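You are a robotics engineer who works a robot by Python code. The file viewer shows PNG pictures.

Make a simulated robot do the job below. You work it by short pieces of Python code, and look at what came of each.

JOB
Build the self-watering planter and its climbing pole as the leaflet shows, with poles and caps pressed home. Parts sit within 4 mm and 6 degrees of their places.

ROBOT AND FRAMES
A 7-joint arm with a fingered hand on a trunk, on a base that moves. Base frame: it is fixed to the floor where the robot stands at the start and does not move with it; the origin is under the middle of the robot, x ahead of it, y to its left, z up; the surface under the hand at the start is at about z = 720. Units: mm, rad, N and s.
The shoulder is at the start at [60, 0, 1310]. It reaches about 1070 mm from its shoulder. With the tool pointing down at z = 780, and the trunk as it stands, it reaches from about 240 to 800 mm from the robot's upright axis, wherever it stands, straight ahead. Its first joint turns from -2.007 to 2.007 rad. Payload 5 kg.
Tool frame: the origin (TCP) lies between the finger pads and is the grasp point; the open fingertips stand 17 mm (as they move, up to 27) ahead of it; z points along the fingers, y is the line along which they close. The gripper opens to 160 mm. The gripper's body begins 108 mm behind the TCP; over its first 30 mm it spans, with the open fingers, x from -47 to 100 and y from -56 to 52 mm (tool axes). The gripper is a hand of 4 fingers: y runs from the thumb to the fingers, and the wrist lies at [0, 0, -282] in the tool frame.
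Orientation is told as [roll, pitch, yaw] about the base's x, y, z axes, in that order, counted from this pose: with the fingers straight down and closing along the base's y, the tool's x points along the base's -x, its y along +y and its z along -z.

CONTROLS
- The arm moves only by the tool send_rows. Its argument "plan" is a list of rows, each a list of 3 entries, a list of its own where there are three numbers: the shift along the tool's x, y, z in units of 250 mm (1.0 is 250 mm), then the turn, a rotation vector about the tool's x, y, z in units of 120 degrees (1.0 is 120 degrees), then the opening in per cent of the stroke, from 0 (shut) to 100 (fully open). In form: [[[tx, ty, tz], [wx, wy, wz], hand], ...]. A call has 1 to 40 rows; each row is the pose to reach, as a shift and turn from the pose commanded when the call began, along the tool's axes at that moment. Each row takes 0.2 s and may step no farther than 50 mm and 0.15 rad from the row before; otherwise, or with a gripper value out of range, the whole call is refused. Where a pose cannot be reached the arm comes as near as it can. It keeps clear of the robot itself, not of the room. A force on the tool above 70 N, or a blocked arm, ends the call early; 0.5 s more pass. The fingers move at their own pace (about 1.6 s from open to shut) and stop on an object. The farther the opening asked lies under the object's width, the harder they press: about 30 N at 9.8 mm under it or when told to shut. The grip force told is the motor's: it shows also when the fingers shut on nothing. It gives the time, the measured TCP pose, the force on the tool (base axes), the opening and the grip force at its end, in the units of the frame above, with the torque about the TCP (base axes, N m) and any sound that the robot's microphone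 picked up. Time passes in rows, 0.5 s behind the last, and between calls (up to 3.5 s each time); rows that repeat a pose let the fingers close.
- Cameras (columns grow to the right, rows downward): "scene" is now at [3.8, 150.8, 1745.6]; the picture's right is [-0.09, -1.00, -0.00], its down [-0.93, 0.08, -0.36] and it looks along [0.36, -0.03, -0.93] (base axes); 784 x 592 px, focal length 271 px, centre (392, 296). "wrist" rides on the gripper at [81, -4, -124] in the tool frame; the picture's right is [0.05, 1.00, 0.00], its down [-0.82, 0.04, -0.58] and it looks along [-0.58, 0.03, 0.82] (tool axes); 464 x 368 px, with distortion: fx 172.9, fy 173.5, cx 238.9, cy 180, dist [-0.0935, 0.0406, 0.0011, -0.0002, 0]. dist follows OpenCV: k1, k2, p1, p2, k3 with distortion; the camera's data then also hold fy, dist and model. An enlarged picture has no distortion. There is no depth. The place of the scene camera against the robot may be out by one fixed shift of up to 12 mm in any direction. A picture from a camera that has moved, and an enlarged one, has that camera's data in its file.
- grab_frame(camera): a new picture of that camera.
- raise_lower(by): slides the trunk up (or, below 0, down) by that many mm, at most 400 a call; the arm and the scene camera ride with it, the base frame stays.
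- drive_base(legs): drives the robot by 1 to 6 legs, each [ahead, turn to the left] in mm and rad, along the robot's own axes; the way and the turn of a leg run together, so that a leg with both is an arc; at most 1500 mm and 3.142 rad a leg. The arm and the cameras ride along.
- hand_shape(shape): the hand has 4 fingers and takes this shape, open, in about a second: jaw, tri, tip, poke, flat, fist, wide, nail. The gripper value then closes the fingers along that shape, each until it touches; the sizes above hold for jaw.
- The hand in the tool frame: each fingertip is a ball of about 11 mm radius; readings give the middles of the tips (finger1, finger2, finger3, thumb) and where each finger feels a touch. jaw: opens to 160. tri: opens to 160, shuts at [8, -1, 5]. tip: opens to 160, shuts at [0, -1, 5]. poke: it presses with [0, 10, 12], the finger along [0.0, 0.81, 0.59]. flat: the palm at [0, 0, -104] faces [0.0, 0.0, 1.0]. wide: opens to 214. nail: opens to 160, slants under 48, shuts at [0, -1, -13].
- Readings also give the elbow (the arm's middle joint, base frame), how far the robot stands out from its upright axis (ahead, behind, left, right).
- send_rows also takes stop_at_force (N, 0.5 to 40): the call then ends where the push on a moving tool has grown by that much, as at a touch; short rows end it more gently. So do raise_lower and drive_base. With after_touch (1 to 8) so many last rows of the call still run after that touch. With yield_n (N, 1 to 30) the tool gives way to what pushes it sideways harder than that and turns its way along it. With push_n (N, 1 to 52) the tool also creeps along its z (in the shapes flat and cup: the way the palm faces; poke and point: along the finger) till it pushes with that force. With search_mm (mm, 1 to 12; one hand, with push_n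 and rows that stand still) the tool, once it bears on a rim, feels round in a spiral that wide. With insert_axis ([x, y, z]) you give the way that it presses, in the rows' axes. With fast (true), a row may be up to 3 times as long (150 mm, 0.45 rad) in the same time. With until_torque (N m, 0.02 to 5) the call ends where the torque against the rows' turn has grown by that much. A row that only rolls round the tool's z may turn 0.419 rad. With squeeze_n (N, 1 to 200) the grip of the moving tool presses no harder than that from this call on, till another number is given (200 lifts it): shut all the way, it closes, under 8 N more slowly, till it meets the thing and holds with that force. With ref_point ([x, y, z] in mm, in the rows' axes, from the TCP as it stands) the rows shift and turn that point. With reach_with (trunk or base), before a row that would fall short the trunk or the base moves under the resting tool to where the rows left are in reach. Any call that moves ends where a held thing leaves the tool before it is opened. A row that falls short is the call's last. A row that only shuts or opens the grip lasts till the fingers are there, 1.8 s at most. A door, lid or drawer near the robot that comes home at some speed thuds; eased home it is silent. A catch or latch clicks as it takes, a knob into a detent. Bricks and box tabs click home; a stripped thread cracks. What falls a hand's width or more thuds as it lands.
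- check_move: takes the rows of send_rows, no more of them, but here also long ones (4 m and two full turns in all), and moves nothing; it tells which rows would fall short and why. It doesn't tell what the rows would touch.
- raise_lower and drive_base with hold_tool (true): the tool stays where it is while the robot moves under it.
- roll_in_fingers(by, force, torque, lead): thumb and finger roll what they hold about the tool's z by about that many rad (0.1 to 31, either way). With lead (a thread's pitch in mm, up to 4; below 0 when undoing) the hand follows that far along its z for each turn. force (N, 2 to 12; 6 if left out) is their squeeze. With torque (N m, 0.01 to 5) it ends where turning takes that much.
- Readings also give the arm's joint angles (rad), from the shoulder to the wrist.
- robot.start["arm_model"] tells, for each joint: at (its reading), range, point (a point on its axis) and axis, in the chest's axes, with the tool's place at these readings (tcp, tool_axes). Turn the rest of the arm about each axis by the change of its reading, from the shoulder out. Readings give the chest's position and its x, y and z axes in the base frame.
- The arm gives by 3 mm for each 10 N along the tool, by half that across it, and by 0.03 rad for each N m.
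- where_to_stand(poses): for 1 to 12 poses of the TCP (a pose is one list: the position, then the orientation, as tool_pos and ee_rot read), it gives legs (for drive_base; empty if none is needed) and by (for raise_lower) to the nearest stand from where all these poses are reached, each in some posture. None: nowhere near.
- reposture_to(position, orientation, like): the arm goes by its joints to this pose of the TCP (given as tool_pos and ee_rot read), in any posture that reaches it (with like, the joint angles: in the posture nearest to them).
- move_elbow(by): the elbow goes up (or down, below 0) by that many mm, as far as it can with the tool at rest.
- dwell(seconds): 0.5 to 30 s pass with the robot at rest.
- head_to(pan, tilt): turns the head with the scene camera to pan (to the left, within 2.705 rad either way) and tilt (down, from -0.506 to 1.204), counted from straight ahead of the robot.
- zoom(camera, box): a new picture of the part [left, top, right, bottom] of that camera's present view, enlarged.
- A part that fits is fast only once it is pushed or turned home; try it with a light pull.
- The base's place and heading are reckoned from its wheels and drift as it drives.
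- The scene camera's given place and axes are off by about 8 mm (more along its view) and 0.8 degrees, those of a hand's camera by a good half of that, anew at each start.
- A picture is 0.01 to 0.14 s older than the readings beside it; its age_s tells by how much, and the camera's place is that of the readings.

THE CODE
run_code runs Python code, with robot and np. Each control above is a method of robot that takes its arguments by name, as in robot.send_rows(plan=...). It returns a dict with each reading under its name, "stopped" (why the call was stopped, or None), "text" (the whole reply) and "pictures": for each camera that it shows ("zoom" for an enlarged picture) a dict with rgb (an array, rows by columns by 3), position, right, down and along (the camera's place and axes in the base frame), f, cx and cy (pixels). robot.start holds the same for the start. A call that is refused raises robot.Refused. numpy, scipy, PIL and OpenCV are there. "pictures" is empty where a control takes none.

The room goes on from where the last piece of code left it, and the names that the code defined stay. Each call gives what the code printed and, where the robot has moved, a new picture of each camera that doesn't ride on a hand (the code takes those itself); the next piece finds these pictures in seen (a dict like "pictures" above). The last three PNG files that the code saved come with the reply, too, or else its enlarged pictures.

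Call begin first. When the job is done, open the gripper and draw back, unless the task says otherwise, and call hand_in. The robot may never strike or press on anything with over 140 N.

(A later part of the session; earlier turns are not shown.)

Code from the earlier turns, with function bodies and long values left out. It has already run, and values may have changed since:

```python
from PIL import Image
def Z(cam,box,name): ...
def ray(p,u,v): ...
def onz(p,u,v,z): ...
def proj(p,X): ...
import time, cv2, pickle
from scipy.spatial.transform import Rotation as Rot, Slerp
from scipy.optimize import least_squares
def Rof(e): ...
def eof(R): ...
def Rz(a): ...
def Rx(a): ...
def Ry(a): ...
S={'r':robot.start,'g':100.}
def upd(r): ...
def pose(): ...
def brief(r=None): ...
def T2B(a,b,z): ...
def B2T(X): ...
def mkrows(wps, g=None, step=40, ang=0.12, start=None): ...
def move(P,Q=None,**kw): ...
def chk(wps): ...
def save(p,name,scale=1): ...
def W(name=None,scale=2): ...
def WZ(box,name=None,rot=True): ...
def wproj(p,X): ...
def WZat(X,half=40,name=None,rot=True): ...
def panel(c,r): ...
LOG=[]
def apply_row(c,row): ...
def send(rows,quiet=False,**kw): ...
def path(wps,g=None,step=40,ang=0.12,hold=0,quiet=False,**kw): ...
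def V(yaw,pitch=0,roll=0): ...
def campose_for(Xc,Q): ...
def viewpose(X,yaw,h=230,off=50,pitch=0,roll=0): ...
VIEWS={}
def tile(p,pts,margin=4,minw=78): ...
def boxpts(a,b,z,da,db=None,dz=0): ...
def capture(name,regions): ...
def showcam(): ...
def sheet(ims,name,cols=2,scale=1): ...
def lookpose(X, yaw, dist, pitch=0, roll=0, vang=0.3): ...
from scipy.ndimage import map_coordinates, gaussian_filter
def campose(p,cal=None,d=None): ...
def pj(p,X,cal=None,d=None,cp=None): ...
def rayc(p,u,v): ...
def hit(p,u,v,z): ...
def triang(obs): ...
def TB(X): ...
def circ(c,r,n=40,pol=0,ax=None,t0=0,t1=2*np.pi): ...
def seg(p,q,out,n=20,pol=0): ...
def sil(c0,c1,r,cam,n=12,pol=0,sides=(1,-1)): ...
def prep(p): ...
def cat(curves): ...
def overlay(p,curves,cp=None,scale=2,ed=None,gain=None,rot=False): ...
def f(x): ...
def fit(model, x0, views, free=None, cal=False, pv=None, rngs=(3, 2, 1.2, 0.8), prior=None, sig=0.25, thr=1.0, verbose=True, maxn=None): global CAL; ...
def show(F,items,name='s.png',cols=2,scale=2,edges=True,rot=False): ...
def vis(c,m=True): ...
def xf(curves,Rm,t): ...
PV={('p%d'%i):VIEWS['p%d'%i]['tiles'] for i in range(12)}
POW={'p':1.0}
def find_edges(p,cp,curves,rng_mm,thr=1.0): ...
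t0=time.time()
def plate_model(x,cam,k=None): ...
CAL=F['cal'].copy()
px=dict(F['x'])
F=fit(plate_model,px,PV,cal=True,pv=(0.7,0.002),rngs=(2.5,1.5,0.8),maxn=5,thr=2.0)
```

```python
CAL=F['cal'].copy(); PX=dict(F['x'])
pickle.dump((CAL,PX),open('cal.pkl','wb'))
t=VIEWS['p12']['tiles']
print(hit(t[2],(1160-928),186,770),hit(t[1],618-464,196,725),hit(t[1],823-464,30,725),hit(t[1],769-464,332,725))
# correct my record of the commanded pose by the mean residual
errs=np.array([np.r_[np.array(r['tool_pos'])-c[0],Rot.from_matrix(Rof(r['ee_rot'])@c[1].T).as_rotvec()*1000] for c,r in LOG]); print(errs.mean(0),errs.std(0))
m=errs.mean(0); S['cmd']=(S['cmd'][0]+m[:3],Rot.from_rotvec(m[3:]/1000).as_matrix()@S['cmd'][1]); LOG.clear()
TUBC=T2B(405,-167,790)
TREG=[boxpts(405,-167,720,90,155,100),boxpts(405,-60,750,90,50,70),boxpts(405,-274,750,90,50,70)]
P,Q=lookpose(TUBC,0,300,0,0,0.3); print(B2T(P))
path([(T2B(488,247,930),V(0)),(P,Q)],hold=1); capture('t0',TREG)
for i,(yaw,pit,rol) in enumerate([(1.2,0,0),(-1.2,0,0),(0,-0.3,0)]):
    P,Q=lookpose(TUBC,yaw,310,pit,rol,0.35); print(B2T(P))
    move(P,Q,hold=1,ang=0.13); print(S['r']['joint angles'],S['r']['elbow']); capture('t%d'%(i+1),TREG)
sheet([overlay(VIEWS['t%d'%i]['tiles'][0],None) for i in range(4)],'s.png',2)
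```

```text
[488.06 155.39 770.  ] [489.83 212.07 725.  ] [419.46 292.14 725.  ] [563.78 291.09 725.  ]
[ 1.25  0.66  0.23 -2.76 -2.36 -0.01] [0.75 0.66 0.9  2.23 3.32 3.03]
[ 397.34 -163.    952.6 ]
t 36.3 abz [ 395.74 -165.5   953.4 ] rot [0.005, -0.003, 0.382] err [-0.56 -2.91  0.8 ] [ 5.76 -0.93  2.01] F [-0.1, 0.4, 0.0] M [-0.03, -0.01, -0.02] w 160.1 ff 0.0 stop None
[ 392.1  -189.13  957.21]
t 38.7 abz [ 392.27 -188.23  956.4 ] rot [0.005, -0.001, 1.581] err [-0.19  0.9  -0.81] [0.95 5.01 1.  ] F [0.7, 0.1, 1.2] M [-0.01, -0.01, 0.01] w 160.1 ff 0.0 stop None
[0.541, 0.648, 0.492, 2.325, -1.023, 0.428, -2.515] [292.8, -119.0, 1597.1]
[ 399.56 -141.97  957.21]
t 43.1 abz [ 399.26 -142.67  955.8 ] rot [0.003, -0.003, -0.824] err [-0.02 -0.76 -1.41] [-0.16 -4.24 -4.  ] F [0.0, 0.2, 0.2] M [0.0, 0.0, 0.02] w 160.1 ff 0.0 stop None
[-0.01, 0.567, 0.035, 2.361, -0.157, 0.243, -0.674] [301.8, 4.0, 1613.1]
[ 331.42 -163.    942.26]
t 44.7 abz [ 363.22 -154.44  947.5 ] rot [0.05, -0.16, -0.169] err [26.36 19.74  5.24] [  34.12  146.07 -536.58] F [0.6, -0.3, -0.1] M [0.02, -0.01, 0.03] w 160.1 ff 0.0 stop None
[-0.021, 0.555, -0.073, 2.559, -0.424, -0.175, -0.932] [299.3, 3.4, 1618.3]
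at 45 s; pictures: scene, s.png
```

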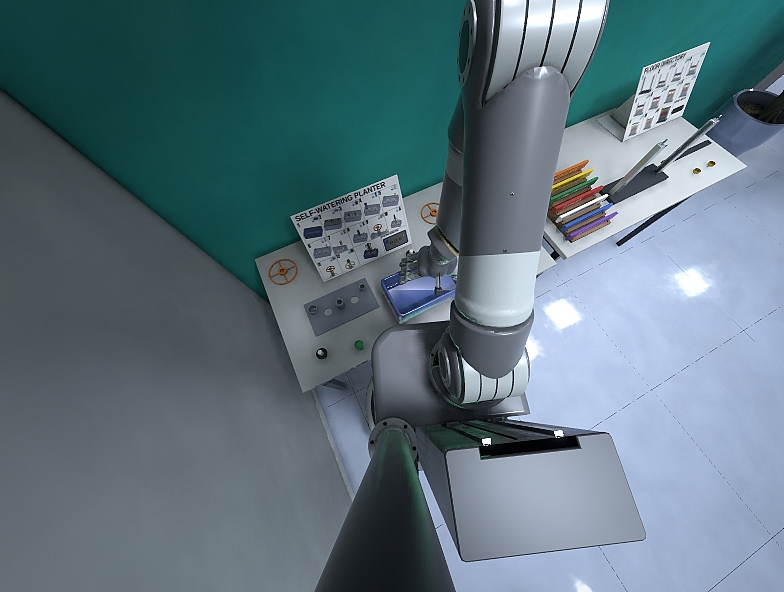

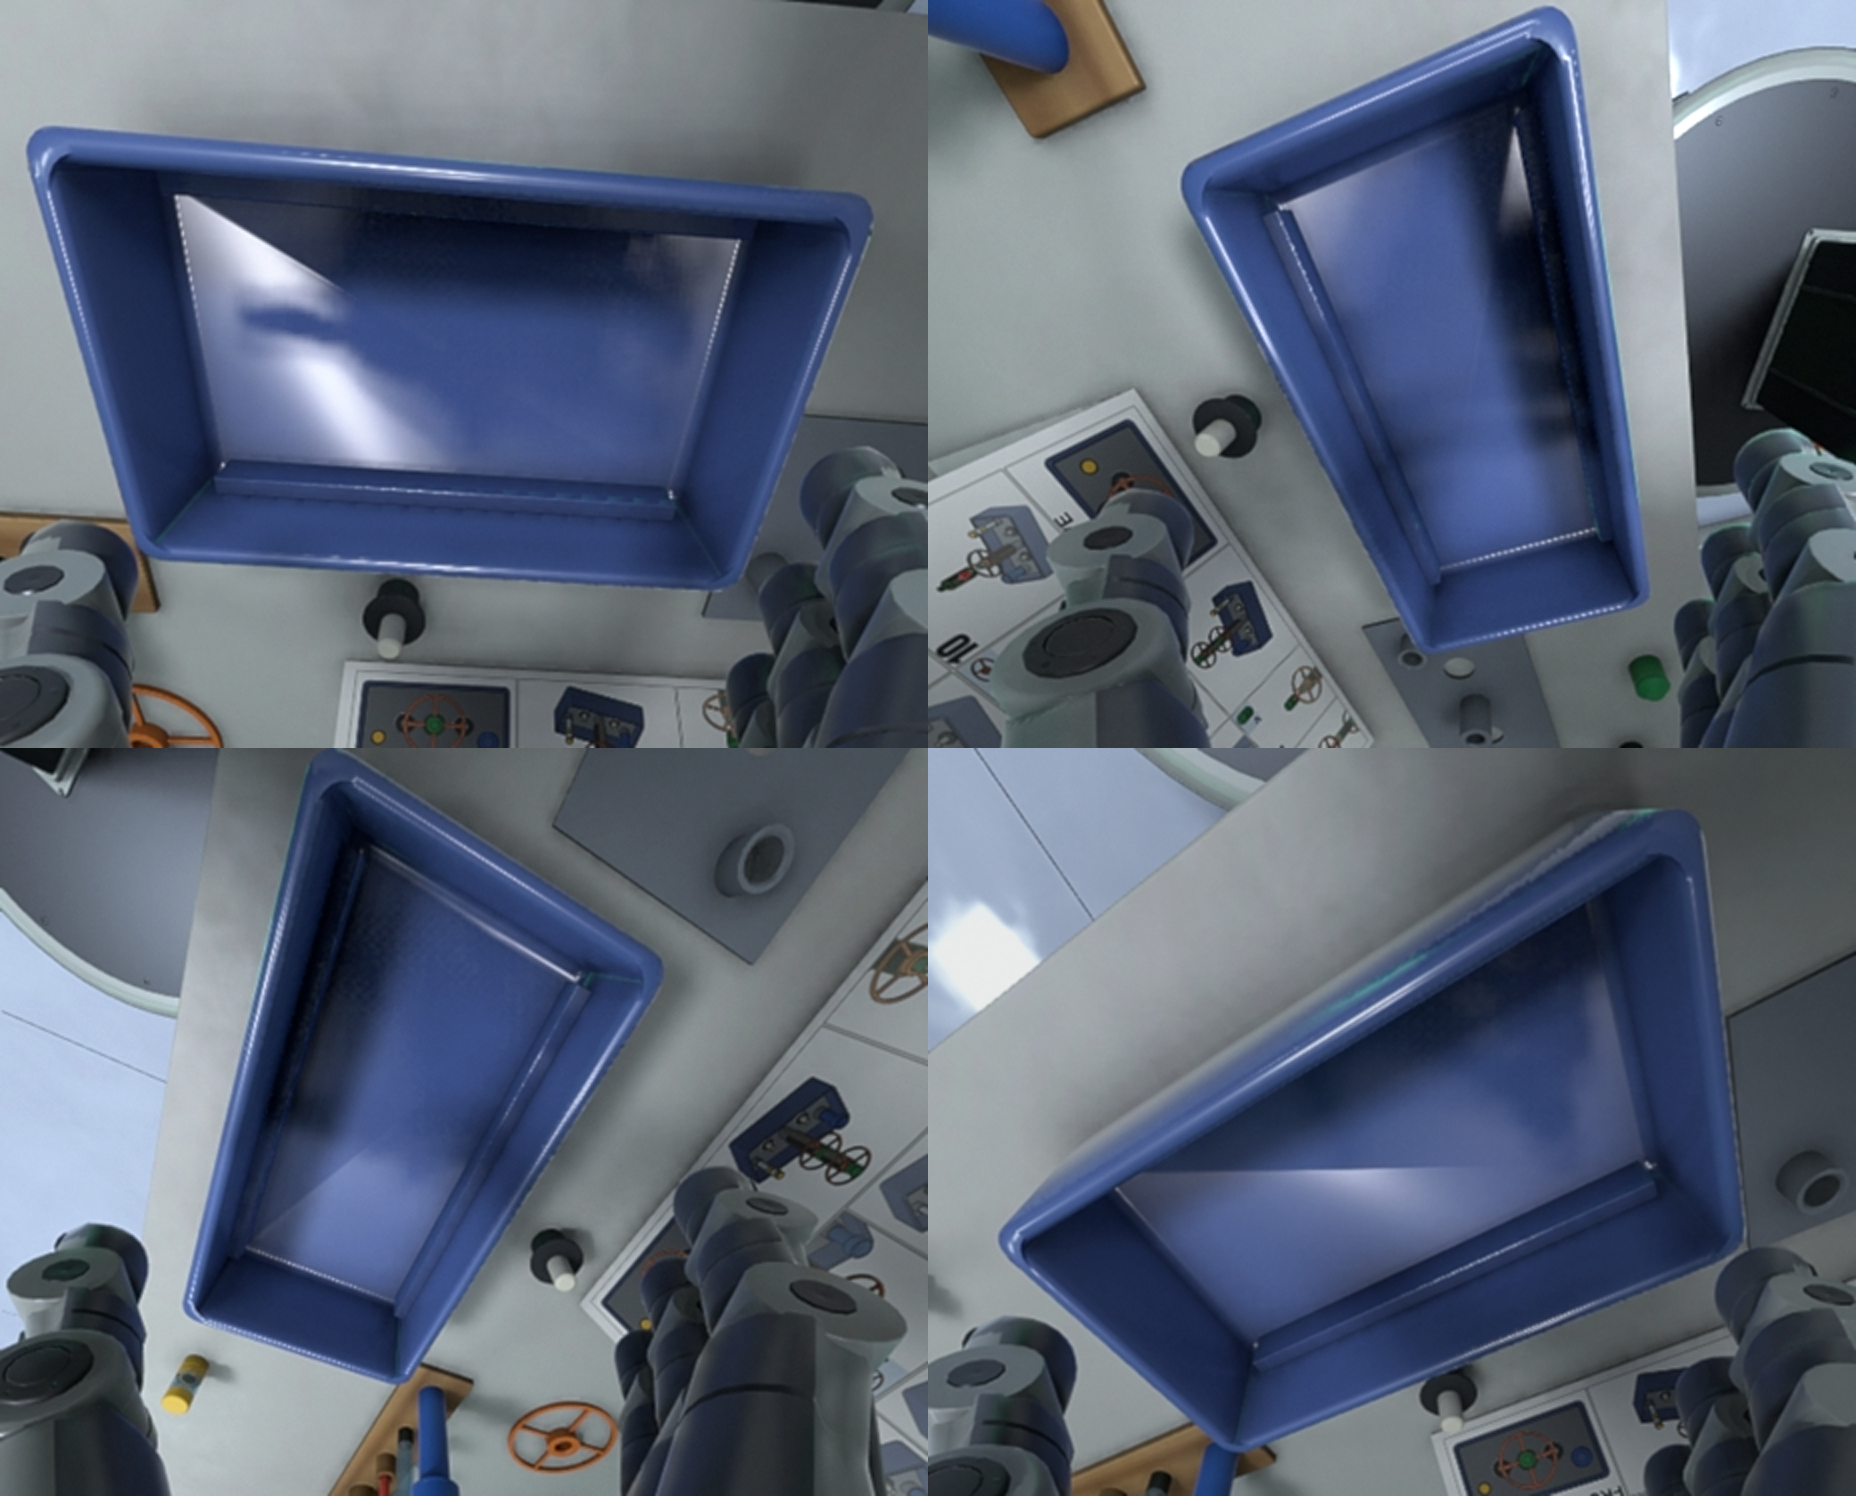

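```python
print(S['r']['text']); print([k for k in S['r']])
S['cmd']=pose(); LOG.clear()
KNOWN=set(robot.start.keys())|{'joints allow a turn about the tool\'s z of'}
def send(rows,quiet=False,**kw):
    r=upd(robot.send_rows(plan=rows,**kw)); S['g']=rows[-1][2]
    special=any(k in kw for k in ('push_n','yield_n','search_mm','ref_point','reach_with'))
    S['cmd']=apply_row(S['cmd'],rows[-1])
    P,Q=pose(); e=P-S['cmd'][0]; er=Rot.from_matrix(Q@S['cmd'][1].T).as_rotvec()
    extra=[l for l in r['text'].split('\n') if l.split(':')[0] not in KNOWN]
    short=any('short' in l for l in extra)
    if not quiet or r['stopped'] or extra:
        print('t',r.get('time_s'),'abz',B2T(P),'rot',r['ee_rot'],'err',B2T(e),er*1000,'F',B2T(r['force']),'M',B2T(r['moment']),'w',r['width'],'ff',r['finger_force'],'stop',r['stopped'])
    for l in extra: print('   >>',l)
    if r['stopped'] or special or short or np.linalg.norm(e)>20: S['cmd']=pose(); S['n']=1
    elif np.linalg.norm(r['force'])<2.5 and np.linalg.norm(e)<5 and np.linalg.norm(er)<0.02 and S.get('blend',True):
        S['n']=S.get('n',1)+1; k=max(1/S['n'],0.2)
        S['cmd']=(S['cmd'][0]+k*e,Rot.from_rotvec(er*k).as_matrix()@S['cmd'][1])
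    return r
T=[VIEWS['t%d'%i]['tiles'][0] for i in range(4)]
def tp(i,u,v): return (T[i],(u-928*(i%2))/2,(v-748*(i//2))/2)
print('ledge end far-left top inner',triang([tp(0,673,508),tp(1,1441,570),tp(2,578,985),tp(3,1655,1181)]))
print('floor far-left',triang([tp(0,671,494),tp(2,577,978),tp(3,1648,1165)]))
print('floor far-right',triang([tp(0,222,465),tp(1,1282,206),tp(3,1255,1345)]))
print('rim far-left',triang([tp(0,730,578),tp(1,1426,644),tp(2,652,972),tp(3,1735,1245)]))
print('rim far-right',triang([tp(0,148,548),tp(1,1192,180),tp(2,402,1375),tp(3,1238,1443)]))
print('rim near-right',triang([tp(0,42,142),tp(1,1555,22),tp(2,192,1310),tp(3,1010,1243)]))
print('rim near-left',triang([tp(0,858,208),tp(1,1641,597),tp(2,325,765),tp(3,1688,828)]))
```

```text
time_s: 44.7
tool_pos: [394.6, -8.7, 947.5]
ee_rot: [0.05, -0.16, -0.169]
force: [0.6, -0.3, -0.1]
moment: [0.02, -0.01, 0.03]
width: 160.1
finger_force: 0.0
shape: jaw
fingertips: [[30.3, 89.9, 6.2], [0.0, 90.1, 5.0], [-29.9, 89.5, 5.7], [-0.5, -92.7, 3.9]]
joint angles: [-0.021, 0.555, -0.073, 2.559, -0.424, -0.175, -0.932]
elbow: [299.3, 3.4, 1618.3]
out of reach, approached as far as the arm can: row 6 (row 6: joint 4 at its end (1 is at the shoulder); short by 4.0 mm and 0.07 rad)
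joints allow a turn about the tool's z of: [5.76, -4.014]
trunk travel left (down, up): [-919.0, 71.0]
robot x, y, heading: [1.2, -0.3, -0.002]
stands out: [453.0, 302.0, 345.0, 345.0]
chest position: [-0.2, -1.1, 1308.5]
chest axes: [[1.0, 0.0, -0.0002], [0.0, 1.0, 0.0004], [0.0002, -0.0004, 1.0]]
head pan, tilt: [-0.089, 1.201]
['stopped', 'text', 'time_s', 'tool_pos', 'ee_rot', 'force', 'moment', 'width', 'finger_force', 'shape', 'fingertips', 'joint angles', 'elbow', 'out of reach, approached as far as the arm can', "joints allow a turn about the tool's z of", 'trunk travel left (down, up)', 'robot x, y, heading', 'stands out', 'chest position', 'chest axes', 'head pan, tilt', 'pictures']
ledge end far-left top inner (array([460.37, -41.11, 753.95]), [3.78, 7.3, 1.11, 3.58])
floor far-left (array([460.89, -37.58, 741.64]), [0.79, 1.38, 0.67])
floor far-right (array([ 457.63, -300.8 ,  740.08]), [0.66, 0.39, 0.31])
rim far-left (array([470.75, -26.85, 817.12]), [2.39, 3.13, 1.31, 2.21])
rim far-right (array([ 470.23, -313.36,  813.63]), [2.2, 2.33, 0.02, 1.92])
rim near-right (array([ 312.54, -310.81,  817.31]), [1.48, 0.73, 1.02, 1.43])
rim near-left (array([315.1 , -25.49, 817.73]), [1.54, 1.55, 1.27, 3.37])
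at 45 s; pictures: none, as the robot has not moved
```

```python
def tub_model(x,cam,k=None):
    Rm=Rz(np.radians(x['yaw'])); t=np.array([x['a'],x['b'],x['z']]); cl=Rm.T@(cam-t); L,Wd,r=x['L']/2,x['W']/2,x['r']; cs=[]
    for p,q,o in (((-Wd,-L+12),(-Wd,L-12),(-1,0)),((Wd,-L+12),(Wd,L-12),(1,0)),((-Wd+12,-L),(Wd-12,-L),(0,-1)),((-Wd+12,L),(Wd-12,L),(0,1))):
        fc=(cl[:2]-p)@np.array(o)/cl[2]
        ss=sil(p+(0,),q+(0,),r,cl,30); ss.sort(key=lambda s:-(s[2][0,:2]@np.array(o)))
        cs.append(vis(ss[0],fc<-0.03)); cs.append(vis(ss[1],fc>0.12))
    return xf(cs,Rm,t)
TV={('t%d'%i):VIEWS['t%d'%i]['tiles'] for i in range(4)}
F=fit(tub_model,dict(a=392.5,b=-169,z=814,yaw=-0.6,L=288,W=158,r=5),TV,pv=(0.6,0.0012),rngs=(4,2.5,1.2),thr=2.5,prior=dict(r=(5,1.5)))
TX=dict(F['x'])
show(F,[('t0',1),('t0',2),('t3',1),('t1',0)])
```

```text
n 871 med|r| 0.16 a=392.12(0.43) b=-169.31(0.36) z=812.86(1.16) yaw=-0.58(0.05) L=286.83(1.13) W=159.15(0.65) r=6.04(0.15)
at 45 s; pictures: s.png
```

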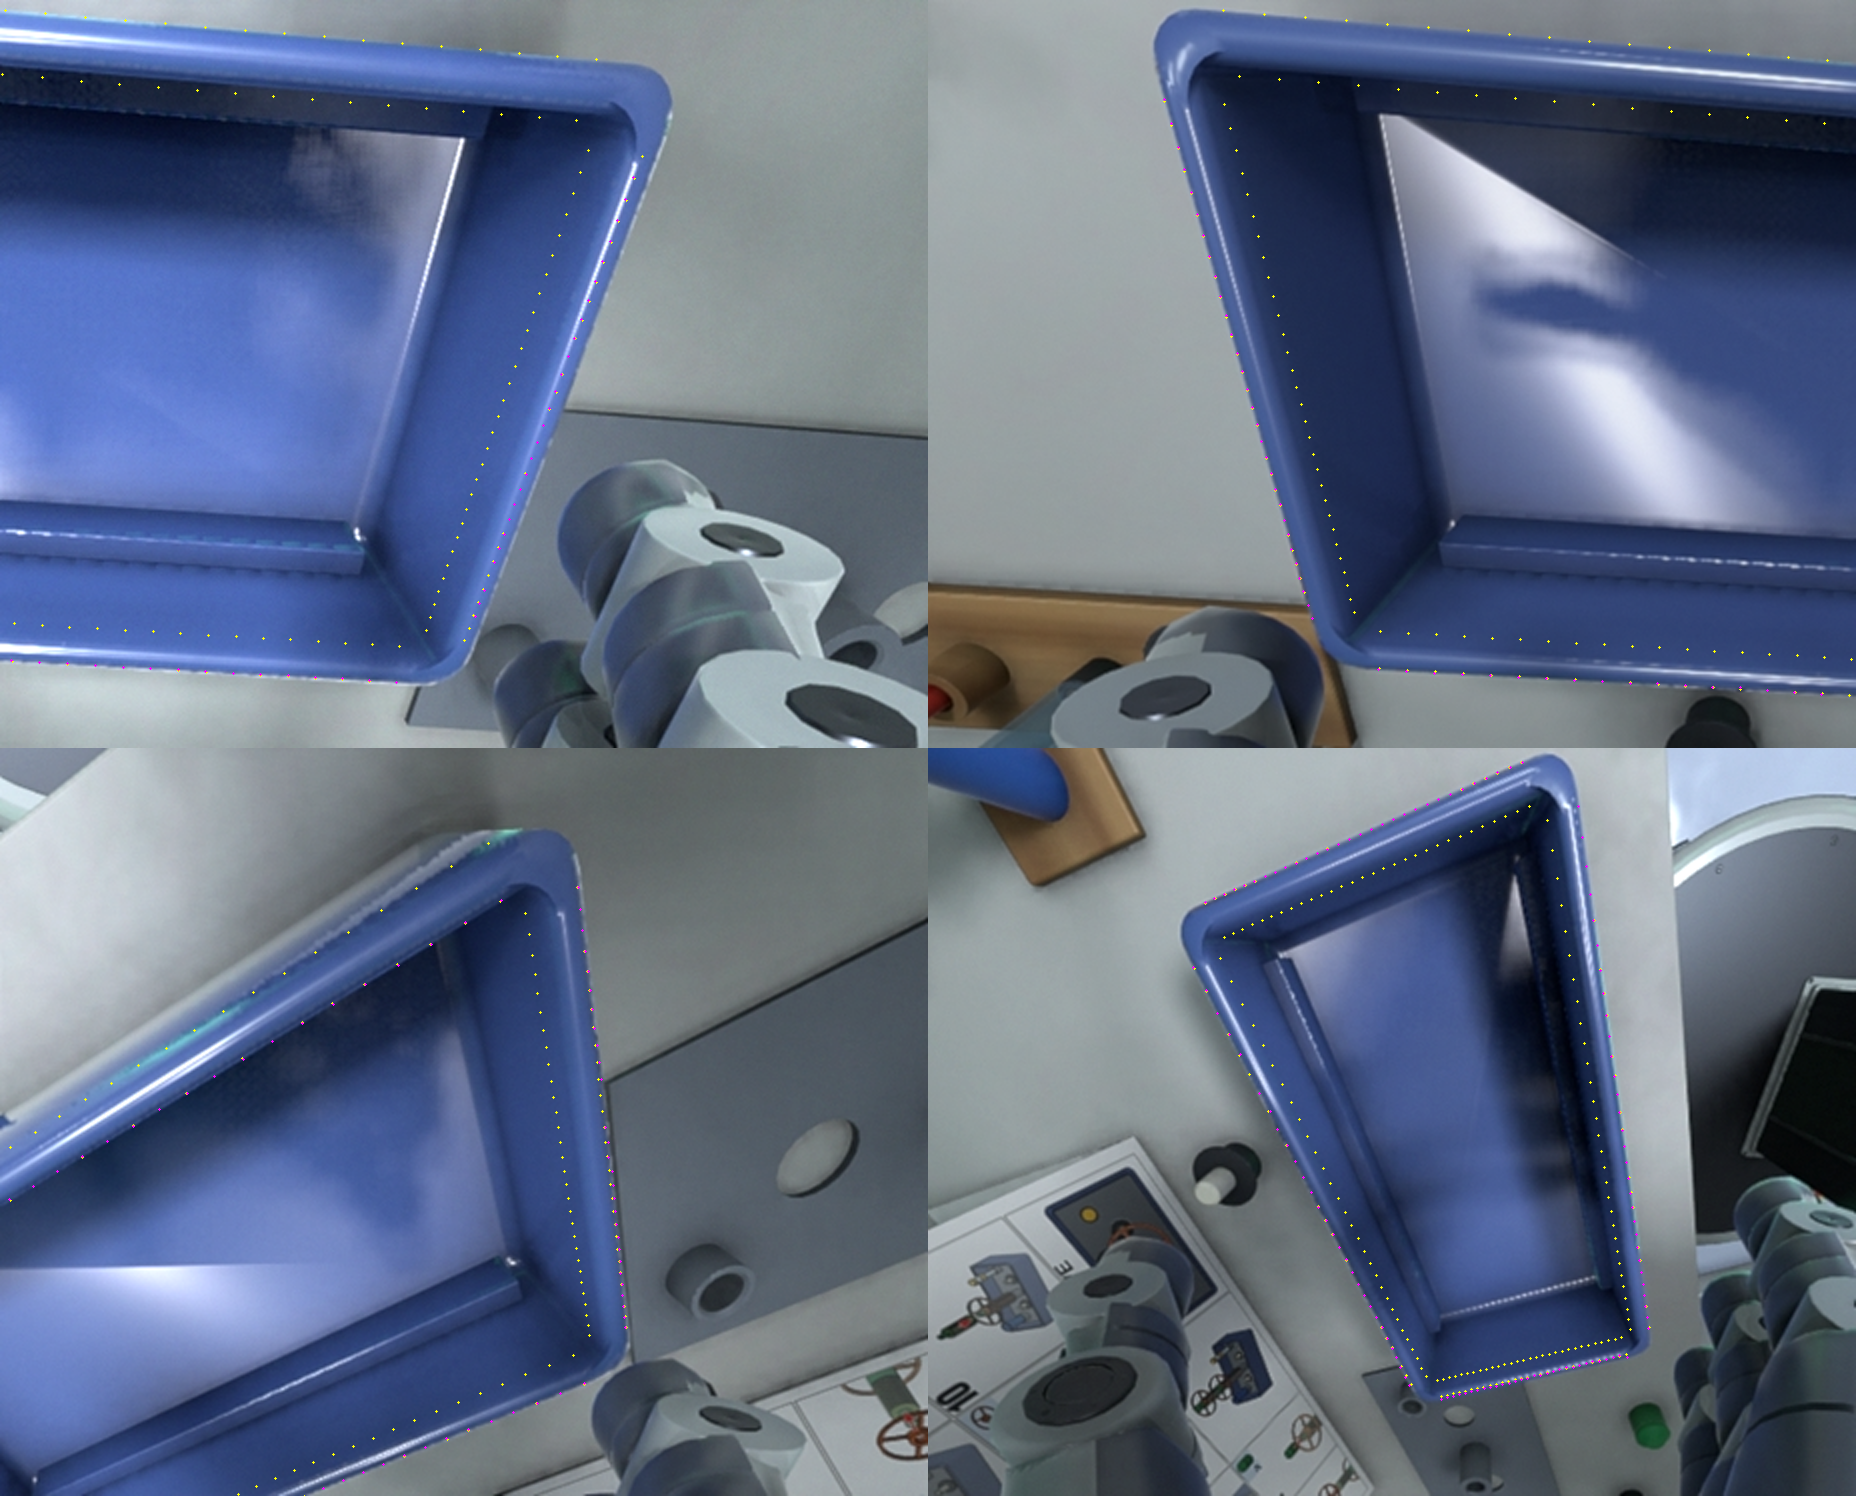

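```python
move(T2B(520,-130,1000),V(0),hold=1)
def grip(g,n=1,quiet=False,**kw):
    return send([[[0,0,0],[0,0,0],float(g)]]*n,quiet,**kw)
def shape(s):
    r=upd(robot.hand_shape(shape=s)); S['g']=100.; return r
ims=[]
for sh in ('jaw','tri','tip'):
    r=shape(sh); print(sh,r['width'],r['fingertips'])
    for g in (40,22,10):
        r=grip(g,2,quiet=True); print('  ',g,r['width'],r['fingertips'])
        if g==22:
            ims.append(W())
            sc=robot.grab_frame(camera='scene')['pictures']['scene']; u,v=proj(sc,pose()[0]+[0,0,60]); 
            ims.append(robot.zoom(camera='scene',box=[int(u-65),int(v-49),int(u+65),int(v+49)])['pictures']['zoom'])
sheet([Image.fromarray(i['rgb']).resize((696,552)) for i in ims],'s.png',2)
```

```text
t 46.4 abz [ 519.64 -128.94 1000.  ] rot [-0.003, 0.002, 0.384] err [-0.36  1.06  0.  ] [-3.53  0.74  4.  ] F [ 0.15 -0.17 -0.9 ] M [-0.01 -0.01 -0.03] w 160.1 ff 0.0 stop None
jaw 160.1 [[30.3, 89.9, 6.2], [0.0, 90.1, 5.0], [-29.9, 89.5, 5.7], [0.3, -91.5, 4.4]]
t 49.6 abz [ 519.62 -128.72 1000.2 ] rot [-0.003, -0.001, 0.383] err [-0.2   0.75  0.2 ] [-0.64 -2.41  1.  ] F [ 0.24 -0.2  -0.6 ] M [0.01 0.02 0.01] w 64.7 ff 0.0 stop None
   >> mean force: [0.07, 0.08, -0.03]
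   40 64.7 [[30.5, 41.9, 5.8], [-0.3, 42.1, 6.2], [-30.3, 42.0, 5.5], [-0.2, -45.2, 3.8]]
t 51.2 abz [ 519.62 -128.72 1000.2 ] rot [-0.003, -0.001, 0.383] err [-0.13  0.5   0.13] [-0.43 -1.61  0.67] F [ 0.3  -0.33  0.3 ] M [0.01 0.03 0.01] w 33.8 ff 0.1 stop None
   >> mean force: [0.14, -0.1, 0.01]
   22 33.8 [[29.7, 27.6, 7.0], [0.0, 28.2, 6.5], [-30.2, 27.6, 6.3], [0.0, -28.7, 3.9]]
t 52.7 abz [ 519.62 -128.72 1000.2 ] rot [-0.003, -0.001, 0.383] err [-0.1   0.38  0.1 ] [-0.32 -1.21  0.5 ] F [0.43 0.8  0.1 ] M [0. 0. 0.] w 16.1 ff 0.1 stop None
   >> mean force: [0.01, 0.06, -0.11]
   10 16.1 [[30.3, 17.2, 5.9], [0.3, 16.2, 5.7], [-29.9, 16.8, 4.4], [0.2, -17.8, 2.7]]
tri 159.5 [[30.3, 88.3, 7.3], [0.6, 89.2, 6.8], [-30.2, 114.0, -5.6], [-0.1, -87.7, 5.8]]
t 56.3 abz [ 519.62 -128.72 1000.2 ] rot [-0.003, -0.001, 0.383] err [-0.08  0.3   0.08] [-0.26 -0.97  0.4 ] F [0.04 0.09 0.1 ] M [-0.02  0.03  0.02] w 64.1 ff 0.1 stop None
   >> mean force: [-0.1, 0.05, 0.04]
   40 64.1 [[29.2, 41.3, 4.8], [0.5, 42.4, 5.3], [-30.3, 123.2, -12.8], [0.2, -44.6, 4.0]]
t 57.9 abz [ 519.66 -128.63 1000.2 ] rot [-0.003, -0.001, 0.383] err [-0.03  0.33  0.06] [-0.21 -0.77  0.32] F [-0.82  0.65  0.  ] M [-0.   -0.01  0.01] w 33.3 ff 0.1 stop None
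   >> mean force: [-0.1, -0.08, -0.02]
   22 33.3 [[30.0, 28.6, 6.3], [0.2, 27.5, 6.0], [-30.5, 123.6, -13.6], [-0.2, -29.3, 3.7]]
t 59.4 abz [ 519.62 -128.72 1000.2 ] rot [-0.003, -0.001, 0.383] err [-0.06  0.17  0.05] [-0.17 -0.62  0.26] F [-0.11  0.26 -0.4 ] M [ 0.03 -0.01 -0.01] w 15.6 ff 0.1 stop None
   >> mean force: [-0.12, 0.05, -0.08]
   10 15.6 [[30.5, 19.0, 6.9], [0.6, 19.0, 7.1], [-29.9, 123.1, -12.4], [0.3, -20.2, 3.7]]
tip 159.2 [[29.8, 114.4, -5.9], [0.1, 88.8, 6.5], [-29.9, 123.1, -12.4], [-0.2, -89.1, 6.1]]
t 62.8 abz [ 519.62 -128.72 1000.3 ] rot [-0.003, -0.001, 0.383] err [-0.05  0.14  0.14] [-0.13 -0.49  0.2 ] F [-0.74  0.3   0.2 ] M [0.01 0.02 0.03] w 65.0 ff 0.1 stop None
   >> mean force: [-0.11, -0.14, -0.01]
   40 65.0 [[29.9, 125.1, -14.6], [0.3, 41.8, 6.4], [-29.5, 125.4, -15.0], [0.7, -44.5, 4.3]]
t 64.5 abz [ 519.62 -128.72 1000.2 ] rot [-0.003, -0.001, 0.383] err [-0.04  0.11  0.01] [-0.11 -0.4   0.16] F [0.28 0.43 0.1 ] M [ 0.    0.   -0.04] w 34.4 ff 0.0 stop None
   >> mean force: [0.12, -0.05, -0.3]
   22 34.4 [[30.0, 115.8, -7.5], [0.0, 27.3, 6.1], [-29.8, 124.3, -14.6], [0.2, -30.3, 4.1]]
t 65.9 abz [ 519.62 -128.72 1000.3 ] rot [-0.003, -0.001, 0.383] err [-0.03  0.09  0.11] [-0.08 -0.32  0.13] F [0.15 0.91 0.3 ] M [ 0.04 -0.01 -0.01] w 14.9 ff 0.1 stop None
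   >> mean force: [0.02, 0.11, -0.16]
   10 14.9 [[30.3, 124.1, -14.1], [0.0, 18.1, 5.8], [-29.8, 124.0, -14.4], [0.6, -19.5, 3.6]]
at 66 s; pictures: scene, s.png
```

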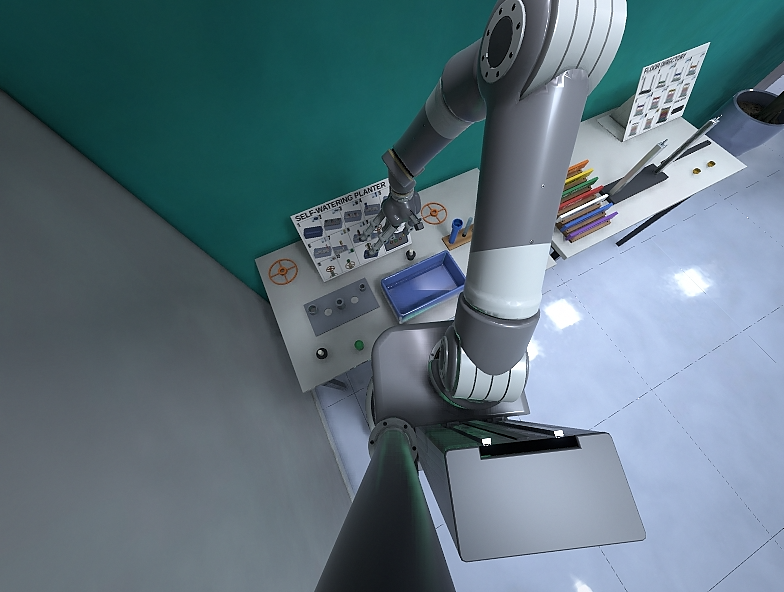

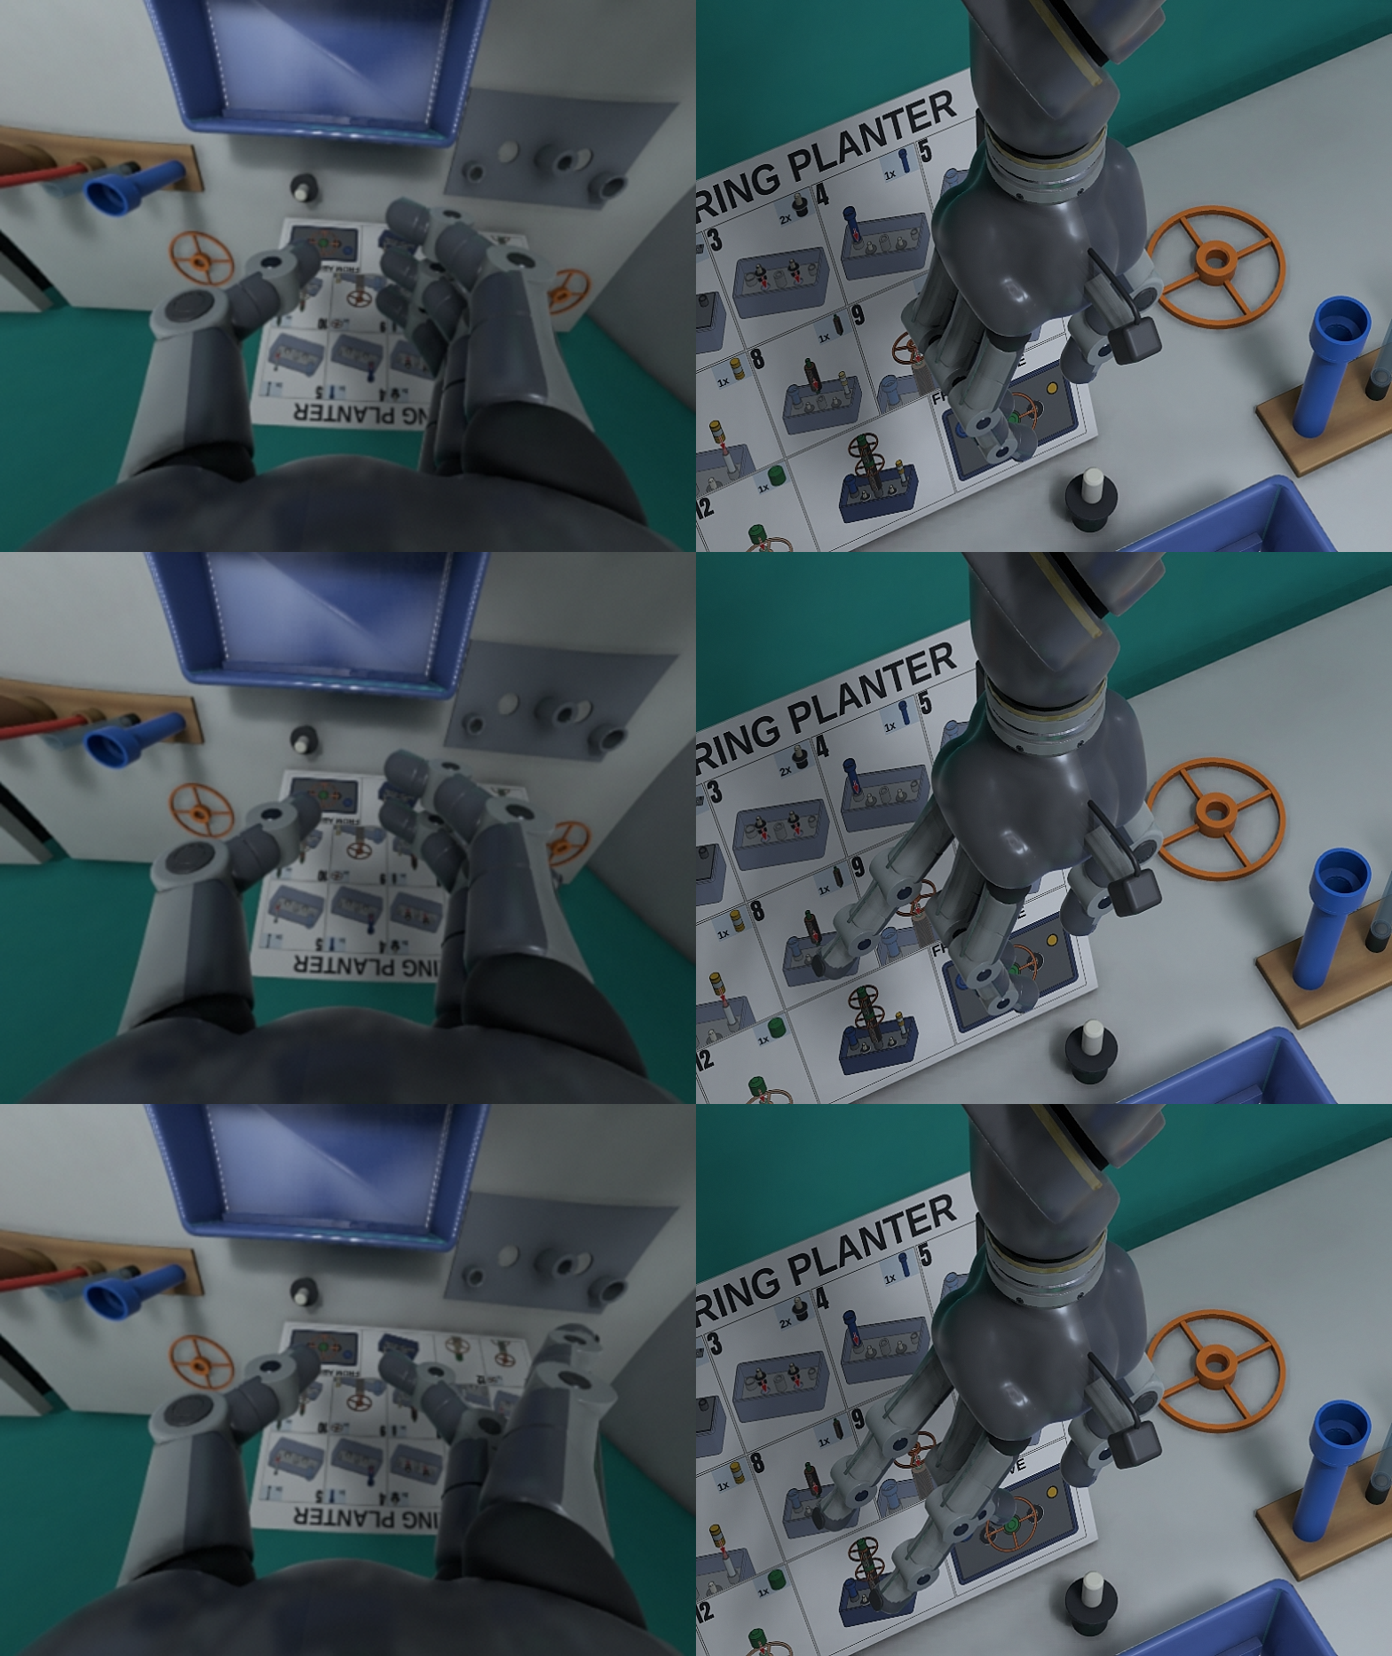

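```python
KNOWN|={'mean force'}
HANDIM=dict(jaw22=ims[0],tri22=ims[2],tip22=ims[4])
Pm,Qm=pose(); c,Rc=campose(ims[4]); 
CAM_T=(Qm.T@(c-Pm),Qm.T@Rc); print(CAM_T)
def toolhit(p,u,v,x):
    o,d=rayc(p,u,v); o=Qm.T@(o-Pm); d=Qm.T@d; return o+d*(x-o[0])/d[0]
p=ims[0]
print('thumb joints',toolhit(p,264/1.5,266/1.5,11),toolhit(p,183/1.5,310/1.5,12),'f1',toolhit(p,454/1.5,214/1.5,41),toolhit(p,520/1.5,262/1.5,42))
shape('jaw')
for nm,X in dict(blue=[628.5,-165.3,730],clear=[653.2,-225.3,730],red=[673.5,-275.3,730],brown=[700.2,-342.6,730],green=[722.5,-413.9,730],ycap=[443.9,-315.7,720],wick2=[573.8,21.1,740],w2=[787,-110.7,725]).items(): print(nm,B2T(X))
RREG=[boxpts(535,-520,720,25,165,180),boxpts(535,-415,720,25,60,150),boxpts(535,-505,720,20,30,150),boxpts(535,-615,720,25,65,180)]
RC=T2B(535,-520,810)
P,Q=lookpose(RC,0,310,0,0,0.55); print(B2T(P))
path([(T2B(470,-300,1000),V(0)),(P,Q)],hold=1); capture('r0',RREG); print(S['r']['joint angles'],S['r']['elbow'])
sheet([overlay(t,None) for t in VIEWS['r0']['tiles']],'s.png',2)
```

```text
(array([  87.72,    0.13, -125.88]), array([[ 0.06, -0.82, -0.57],
       [ 1.  ,  0.05,  0.03],
       [ 0.  , -0.57,  0.82]]))
thumb joints [ 11.   -44.45 -16.73] [ 12.   -67.39 -51.91] f1 [41.   49.58 -7.37] [ 42.    60.36 -50.7 ]
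blue [ 522.35 -386.63  730.  ]
clear [ 523.04 -451.51  730.  ]
red [ 523.34 -505.48  730.  ]
brown [ 523.17 -577.88  730.  ]
green [ 517.44 -652.36  730.  ]
ycap [ 295.13 -457.83  720.  ]
wick2 [ 540.69 -193.24  740.  ]
w2 [ 689.8  -394.72  725.  ]
[ 453.97 -516.    950.28]
t 69.6 abz [ 451.13 -517.23  950.9 ] rot [-0.001, -0.001, 0.383] err [-2.84 -1.23  0.62] [-0.56 -1.3   3.  ] F [-0.85  0.56  0.2 ] M [-0.02 -0.   -0.02] w 160.1 ff 0.0 stop None
[0.759, 1.004, 0.37, 1.44, -0.688, 0.913, -2.421] [318.5, -227.4, 1484.3]
at 70 s; pictures: scene, s.png
```

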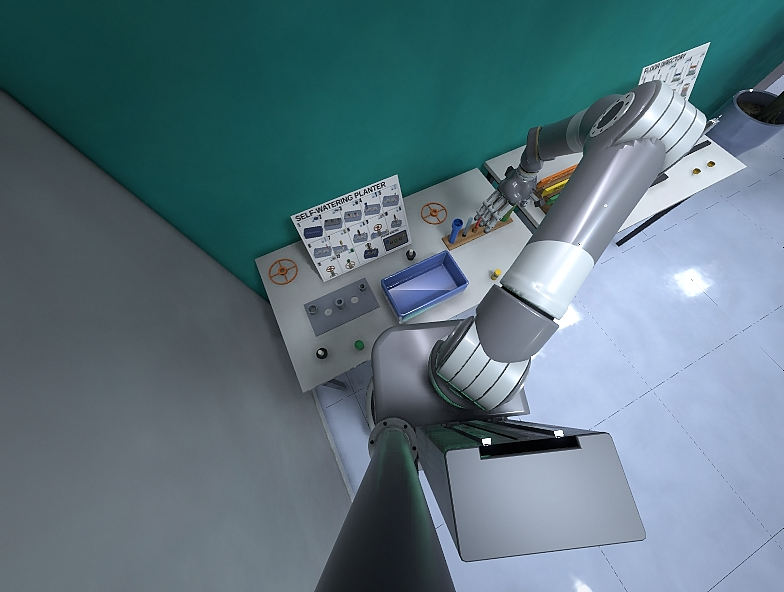

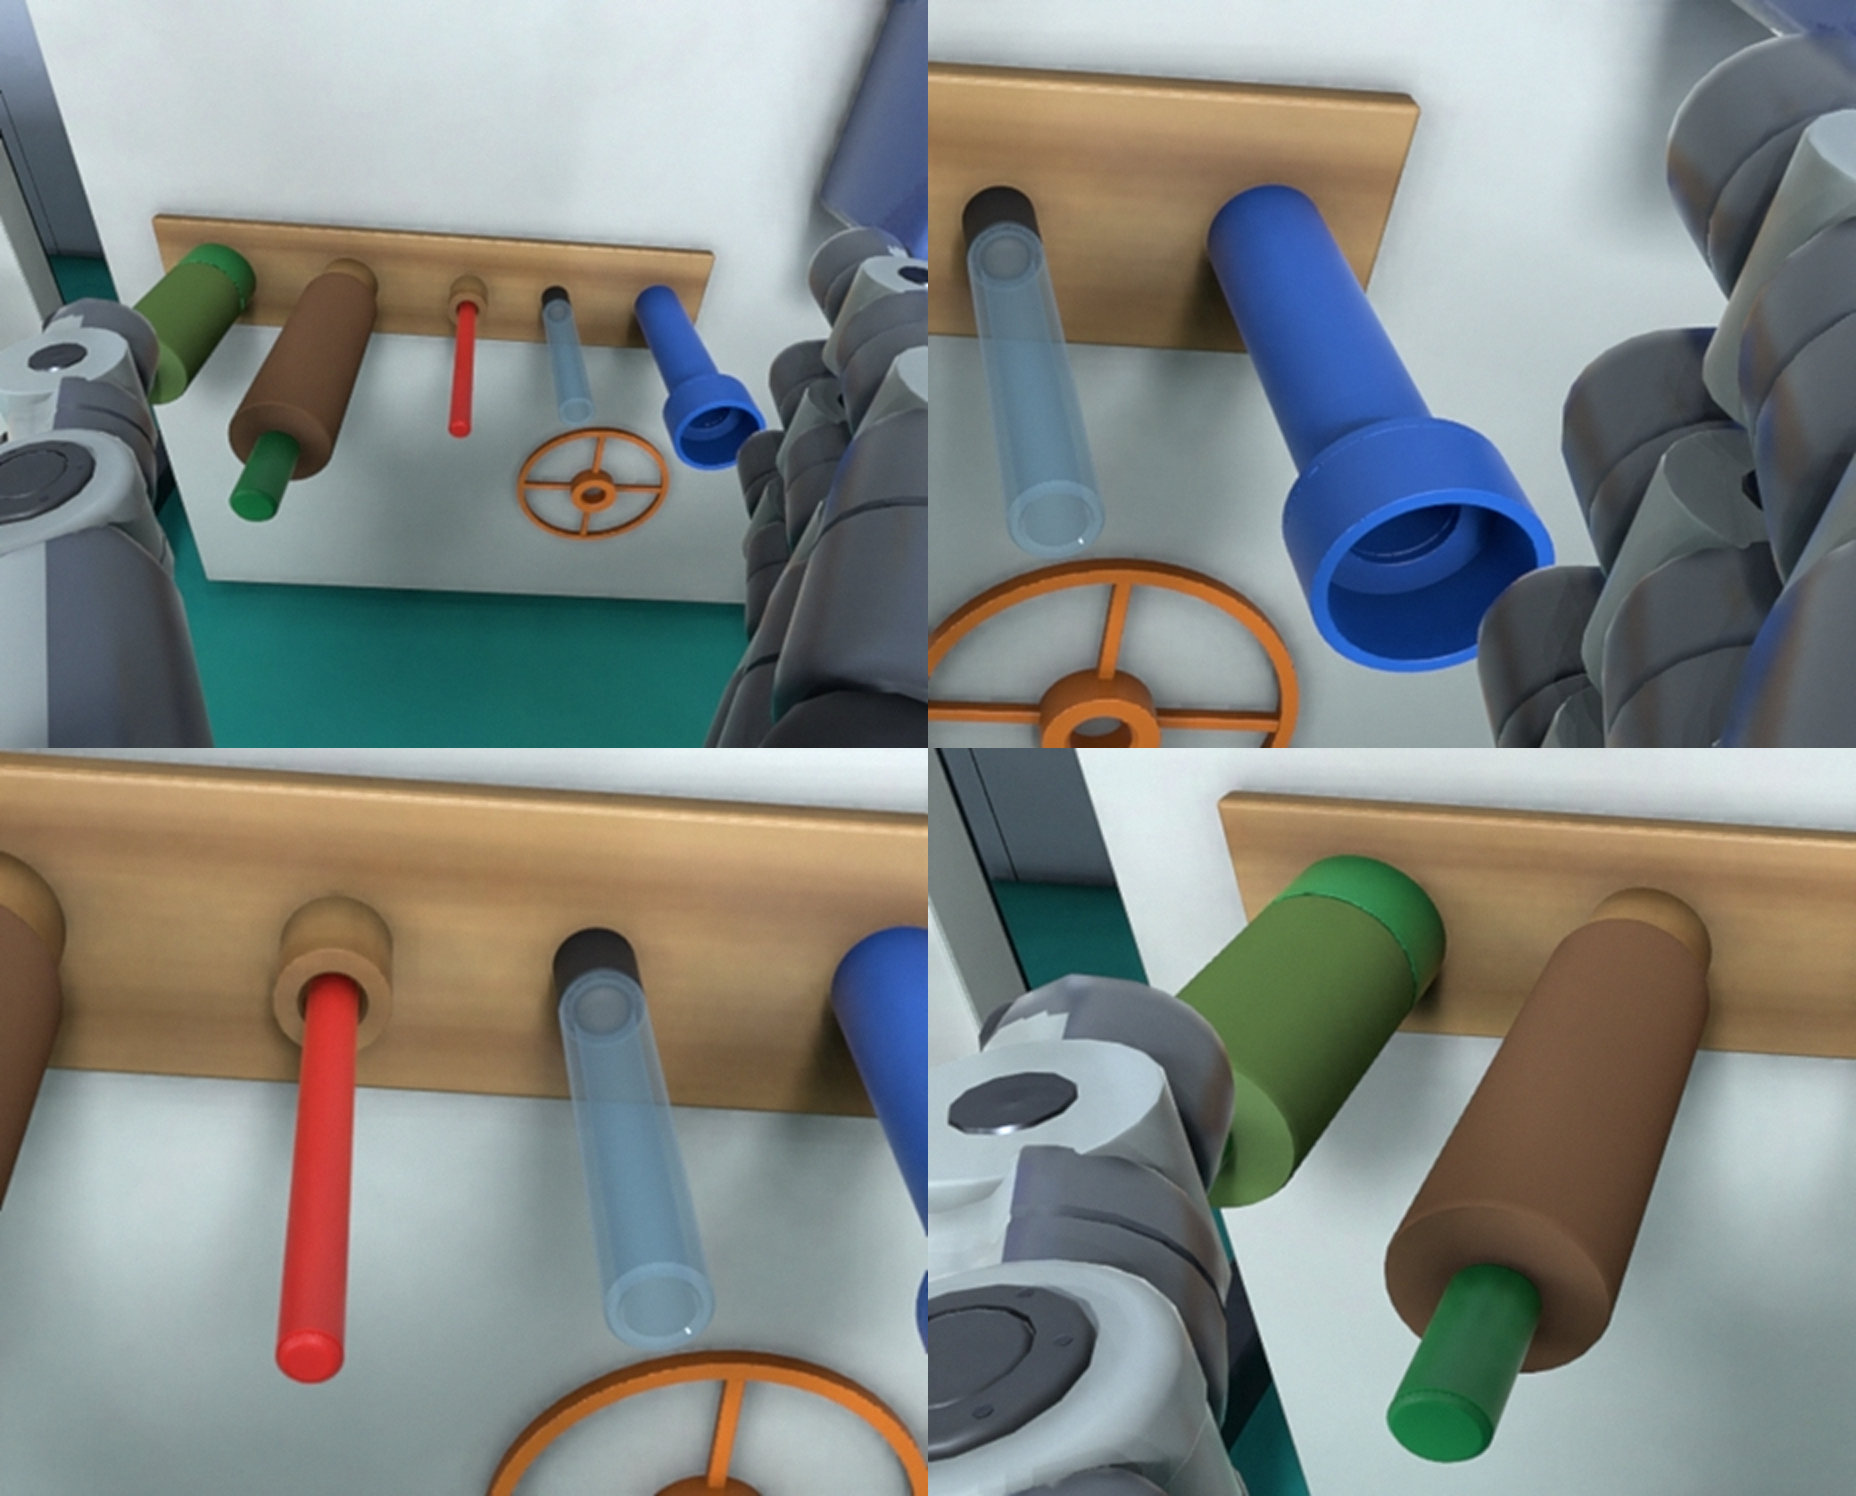

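```python
RREG=[boxpts(535,-520,720,25,165,180),boxpts(535,-392,720,22,22,150),boxpts(535,-485,720,15,42,140),boxpts(535,-585,720,25,25,200),boxpts(535,-660,720,25,25,170)]
for nm,(P,Q) in dict(r1=(T2B(500,-625,975),V(0)),r2=(T2B(400,-560,900),V(0,-0.55)),r3=(T2B(500,-420,960),V(0))).items():
    if nm=='r2': path([(T2B(400,-560,975),V(0,-0.3)),(P,Q)],hold=1)
    elif nm=='r3': path([(T2B(420,-480,975),V(0,-0.2)),(P,Q)],hold=1)
    else: path([(T2B(454,-516,975),V(0)),(P,Q)],hold=1)
    capture(nm,RREG); print(S['r']['joint angles'],S['r']['elbow'])
sheet([overlay(VIEWS[k]['tiles'][i],None) for k,i in (('r1',0),('r2',0),('r3',0),('r2',2))],'s.png',2)
```

```text
t 71.2 abz [ 499.43 -626.54  976.  ] rot [0.0, 0.003, 0.377] err [-0.57 -1.54  1.  ] [-1.11  2.79 -3.  ] F [-0.67 -0.59  0.4 ] M [ 0.01  0.01 -0.01] w 160.1 ff 0.1 stop None
[0.688, 1.267, 0.346, 0.784, -0.744, 1.342, -2.747] [359.1, -229.3, 1390.4]
t 73.2 abz [ 398.32 -558.59  902.2 ] rot [0.0, -0.548, 0.378] err [-1.68  1.41  2.2 ] [-0.74  1.86 -2.  ] F [-0.32  0.56 -1.  ] M [ 0.04 -0.01  0.04] w 160.1 ff 0.2 stop None
[1.398, 1.257, 0.771, 1.614, -0.613, 0.438, -2.716] [151.8, -365.7, 1403.1]
t 75.1 abz [ 500.03 -420.14  959.5 ] rot [-0.001, 0.003, 0.374] err [ 0.03 -0.14 -0.5 ] [-2.03  2.42 -6.  ] F [ 1.08 -0.54 -0.9 ] M [-0.   -0.01  0.  ] w 160.1 ff 0.1 stop None
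[0.642, 0.929, 0.408, 1.599, -0.726, 0.843, -2.161] [335.6, -185.9, 1513.7]
at 75 s; pictures: scene, s.png
```

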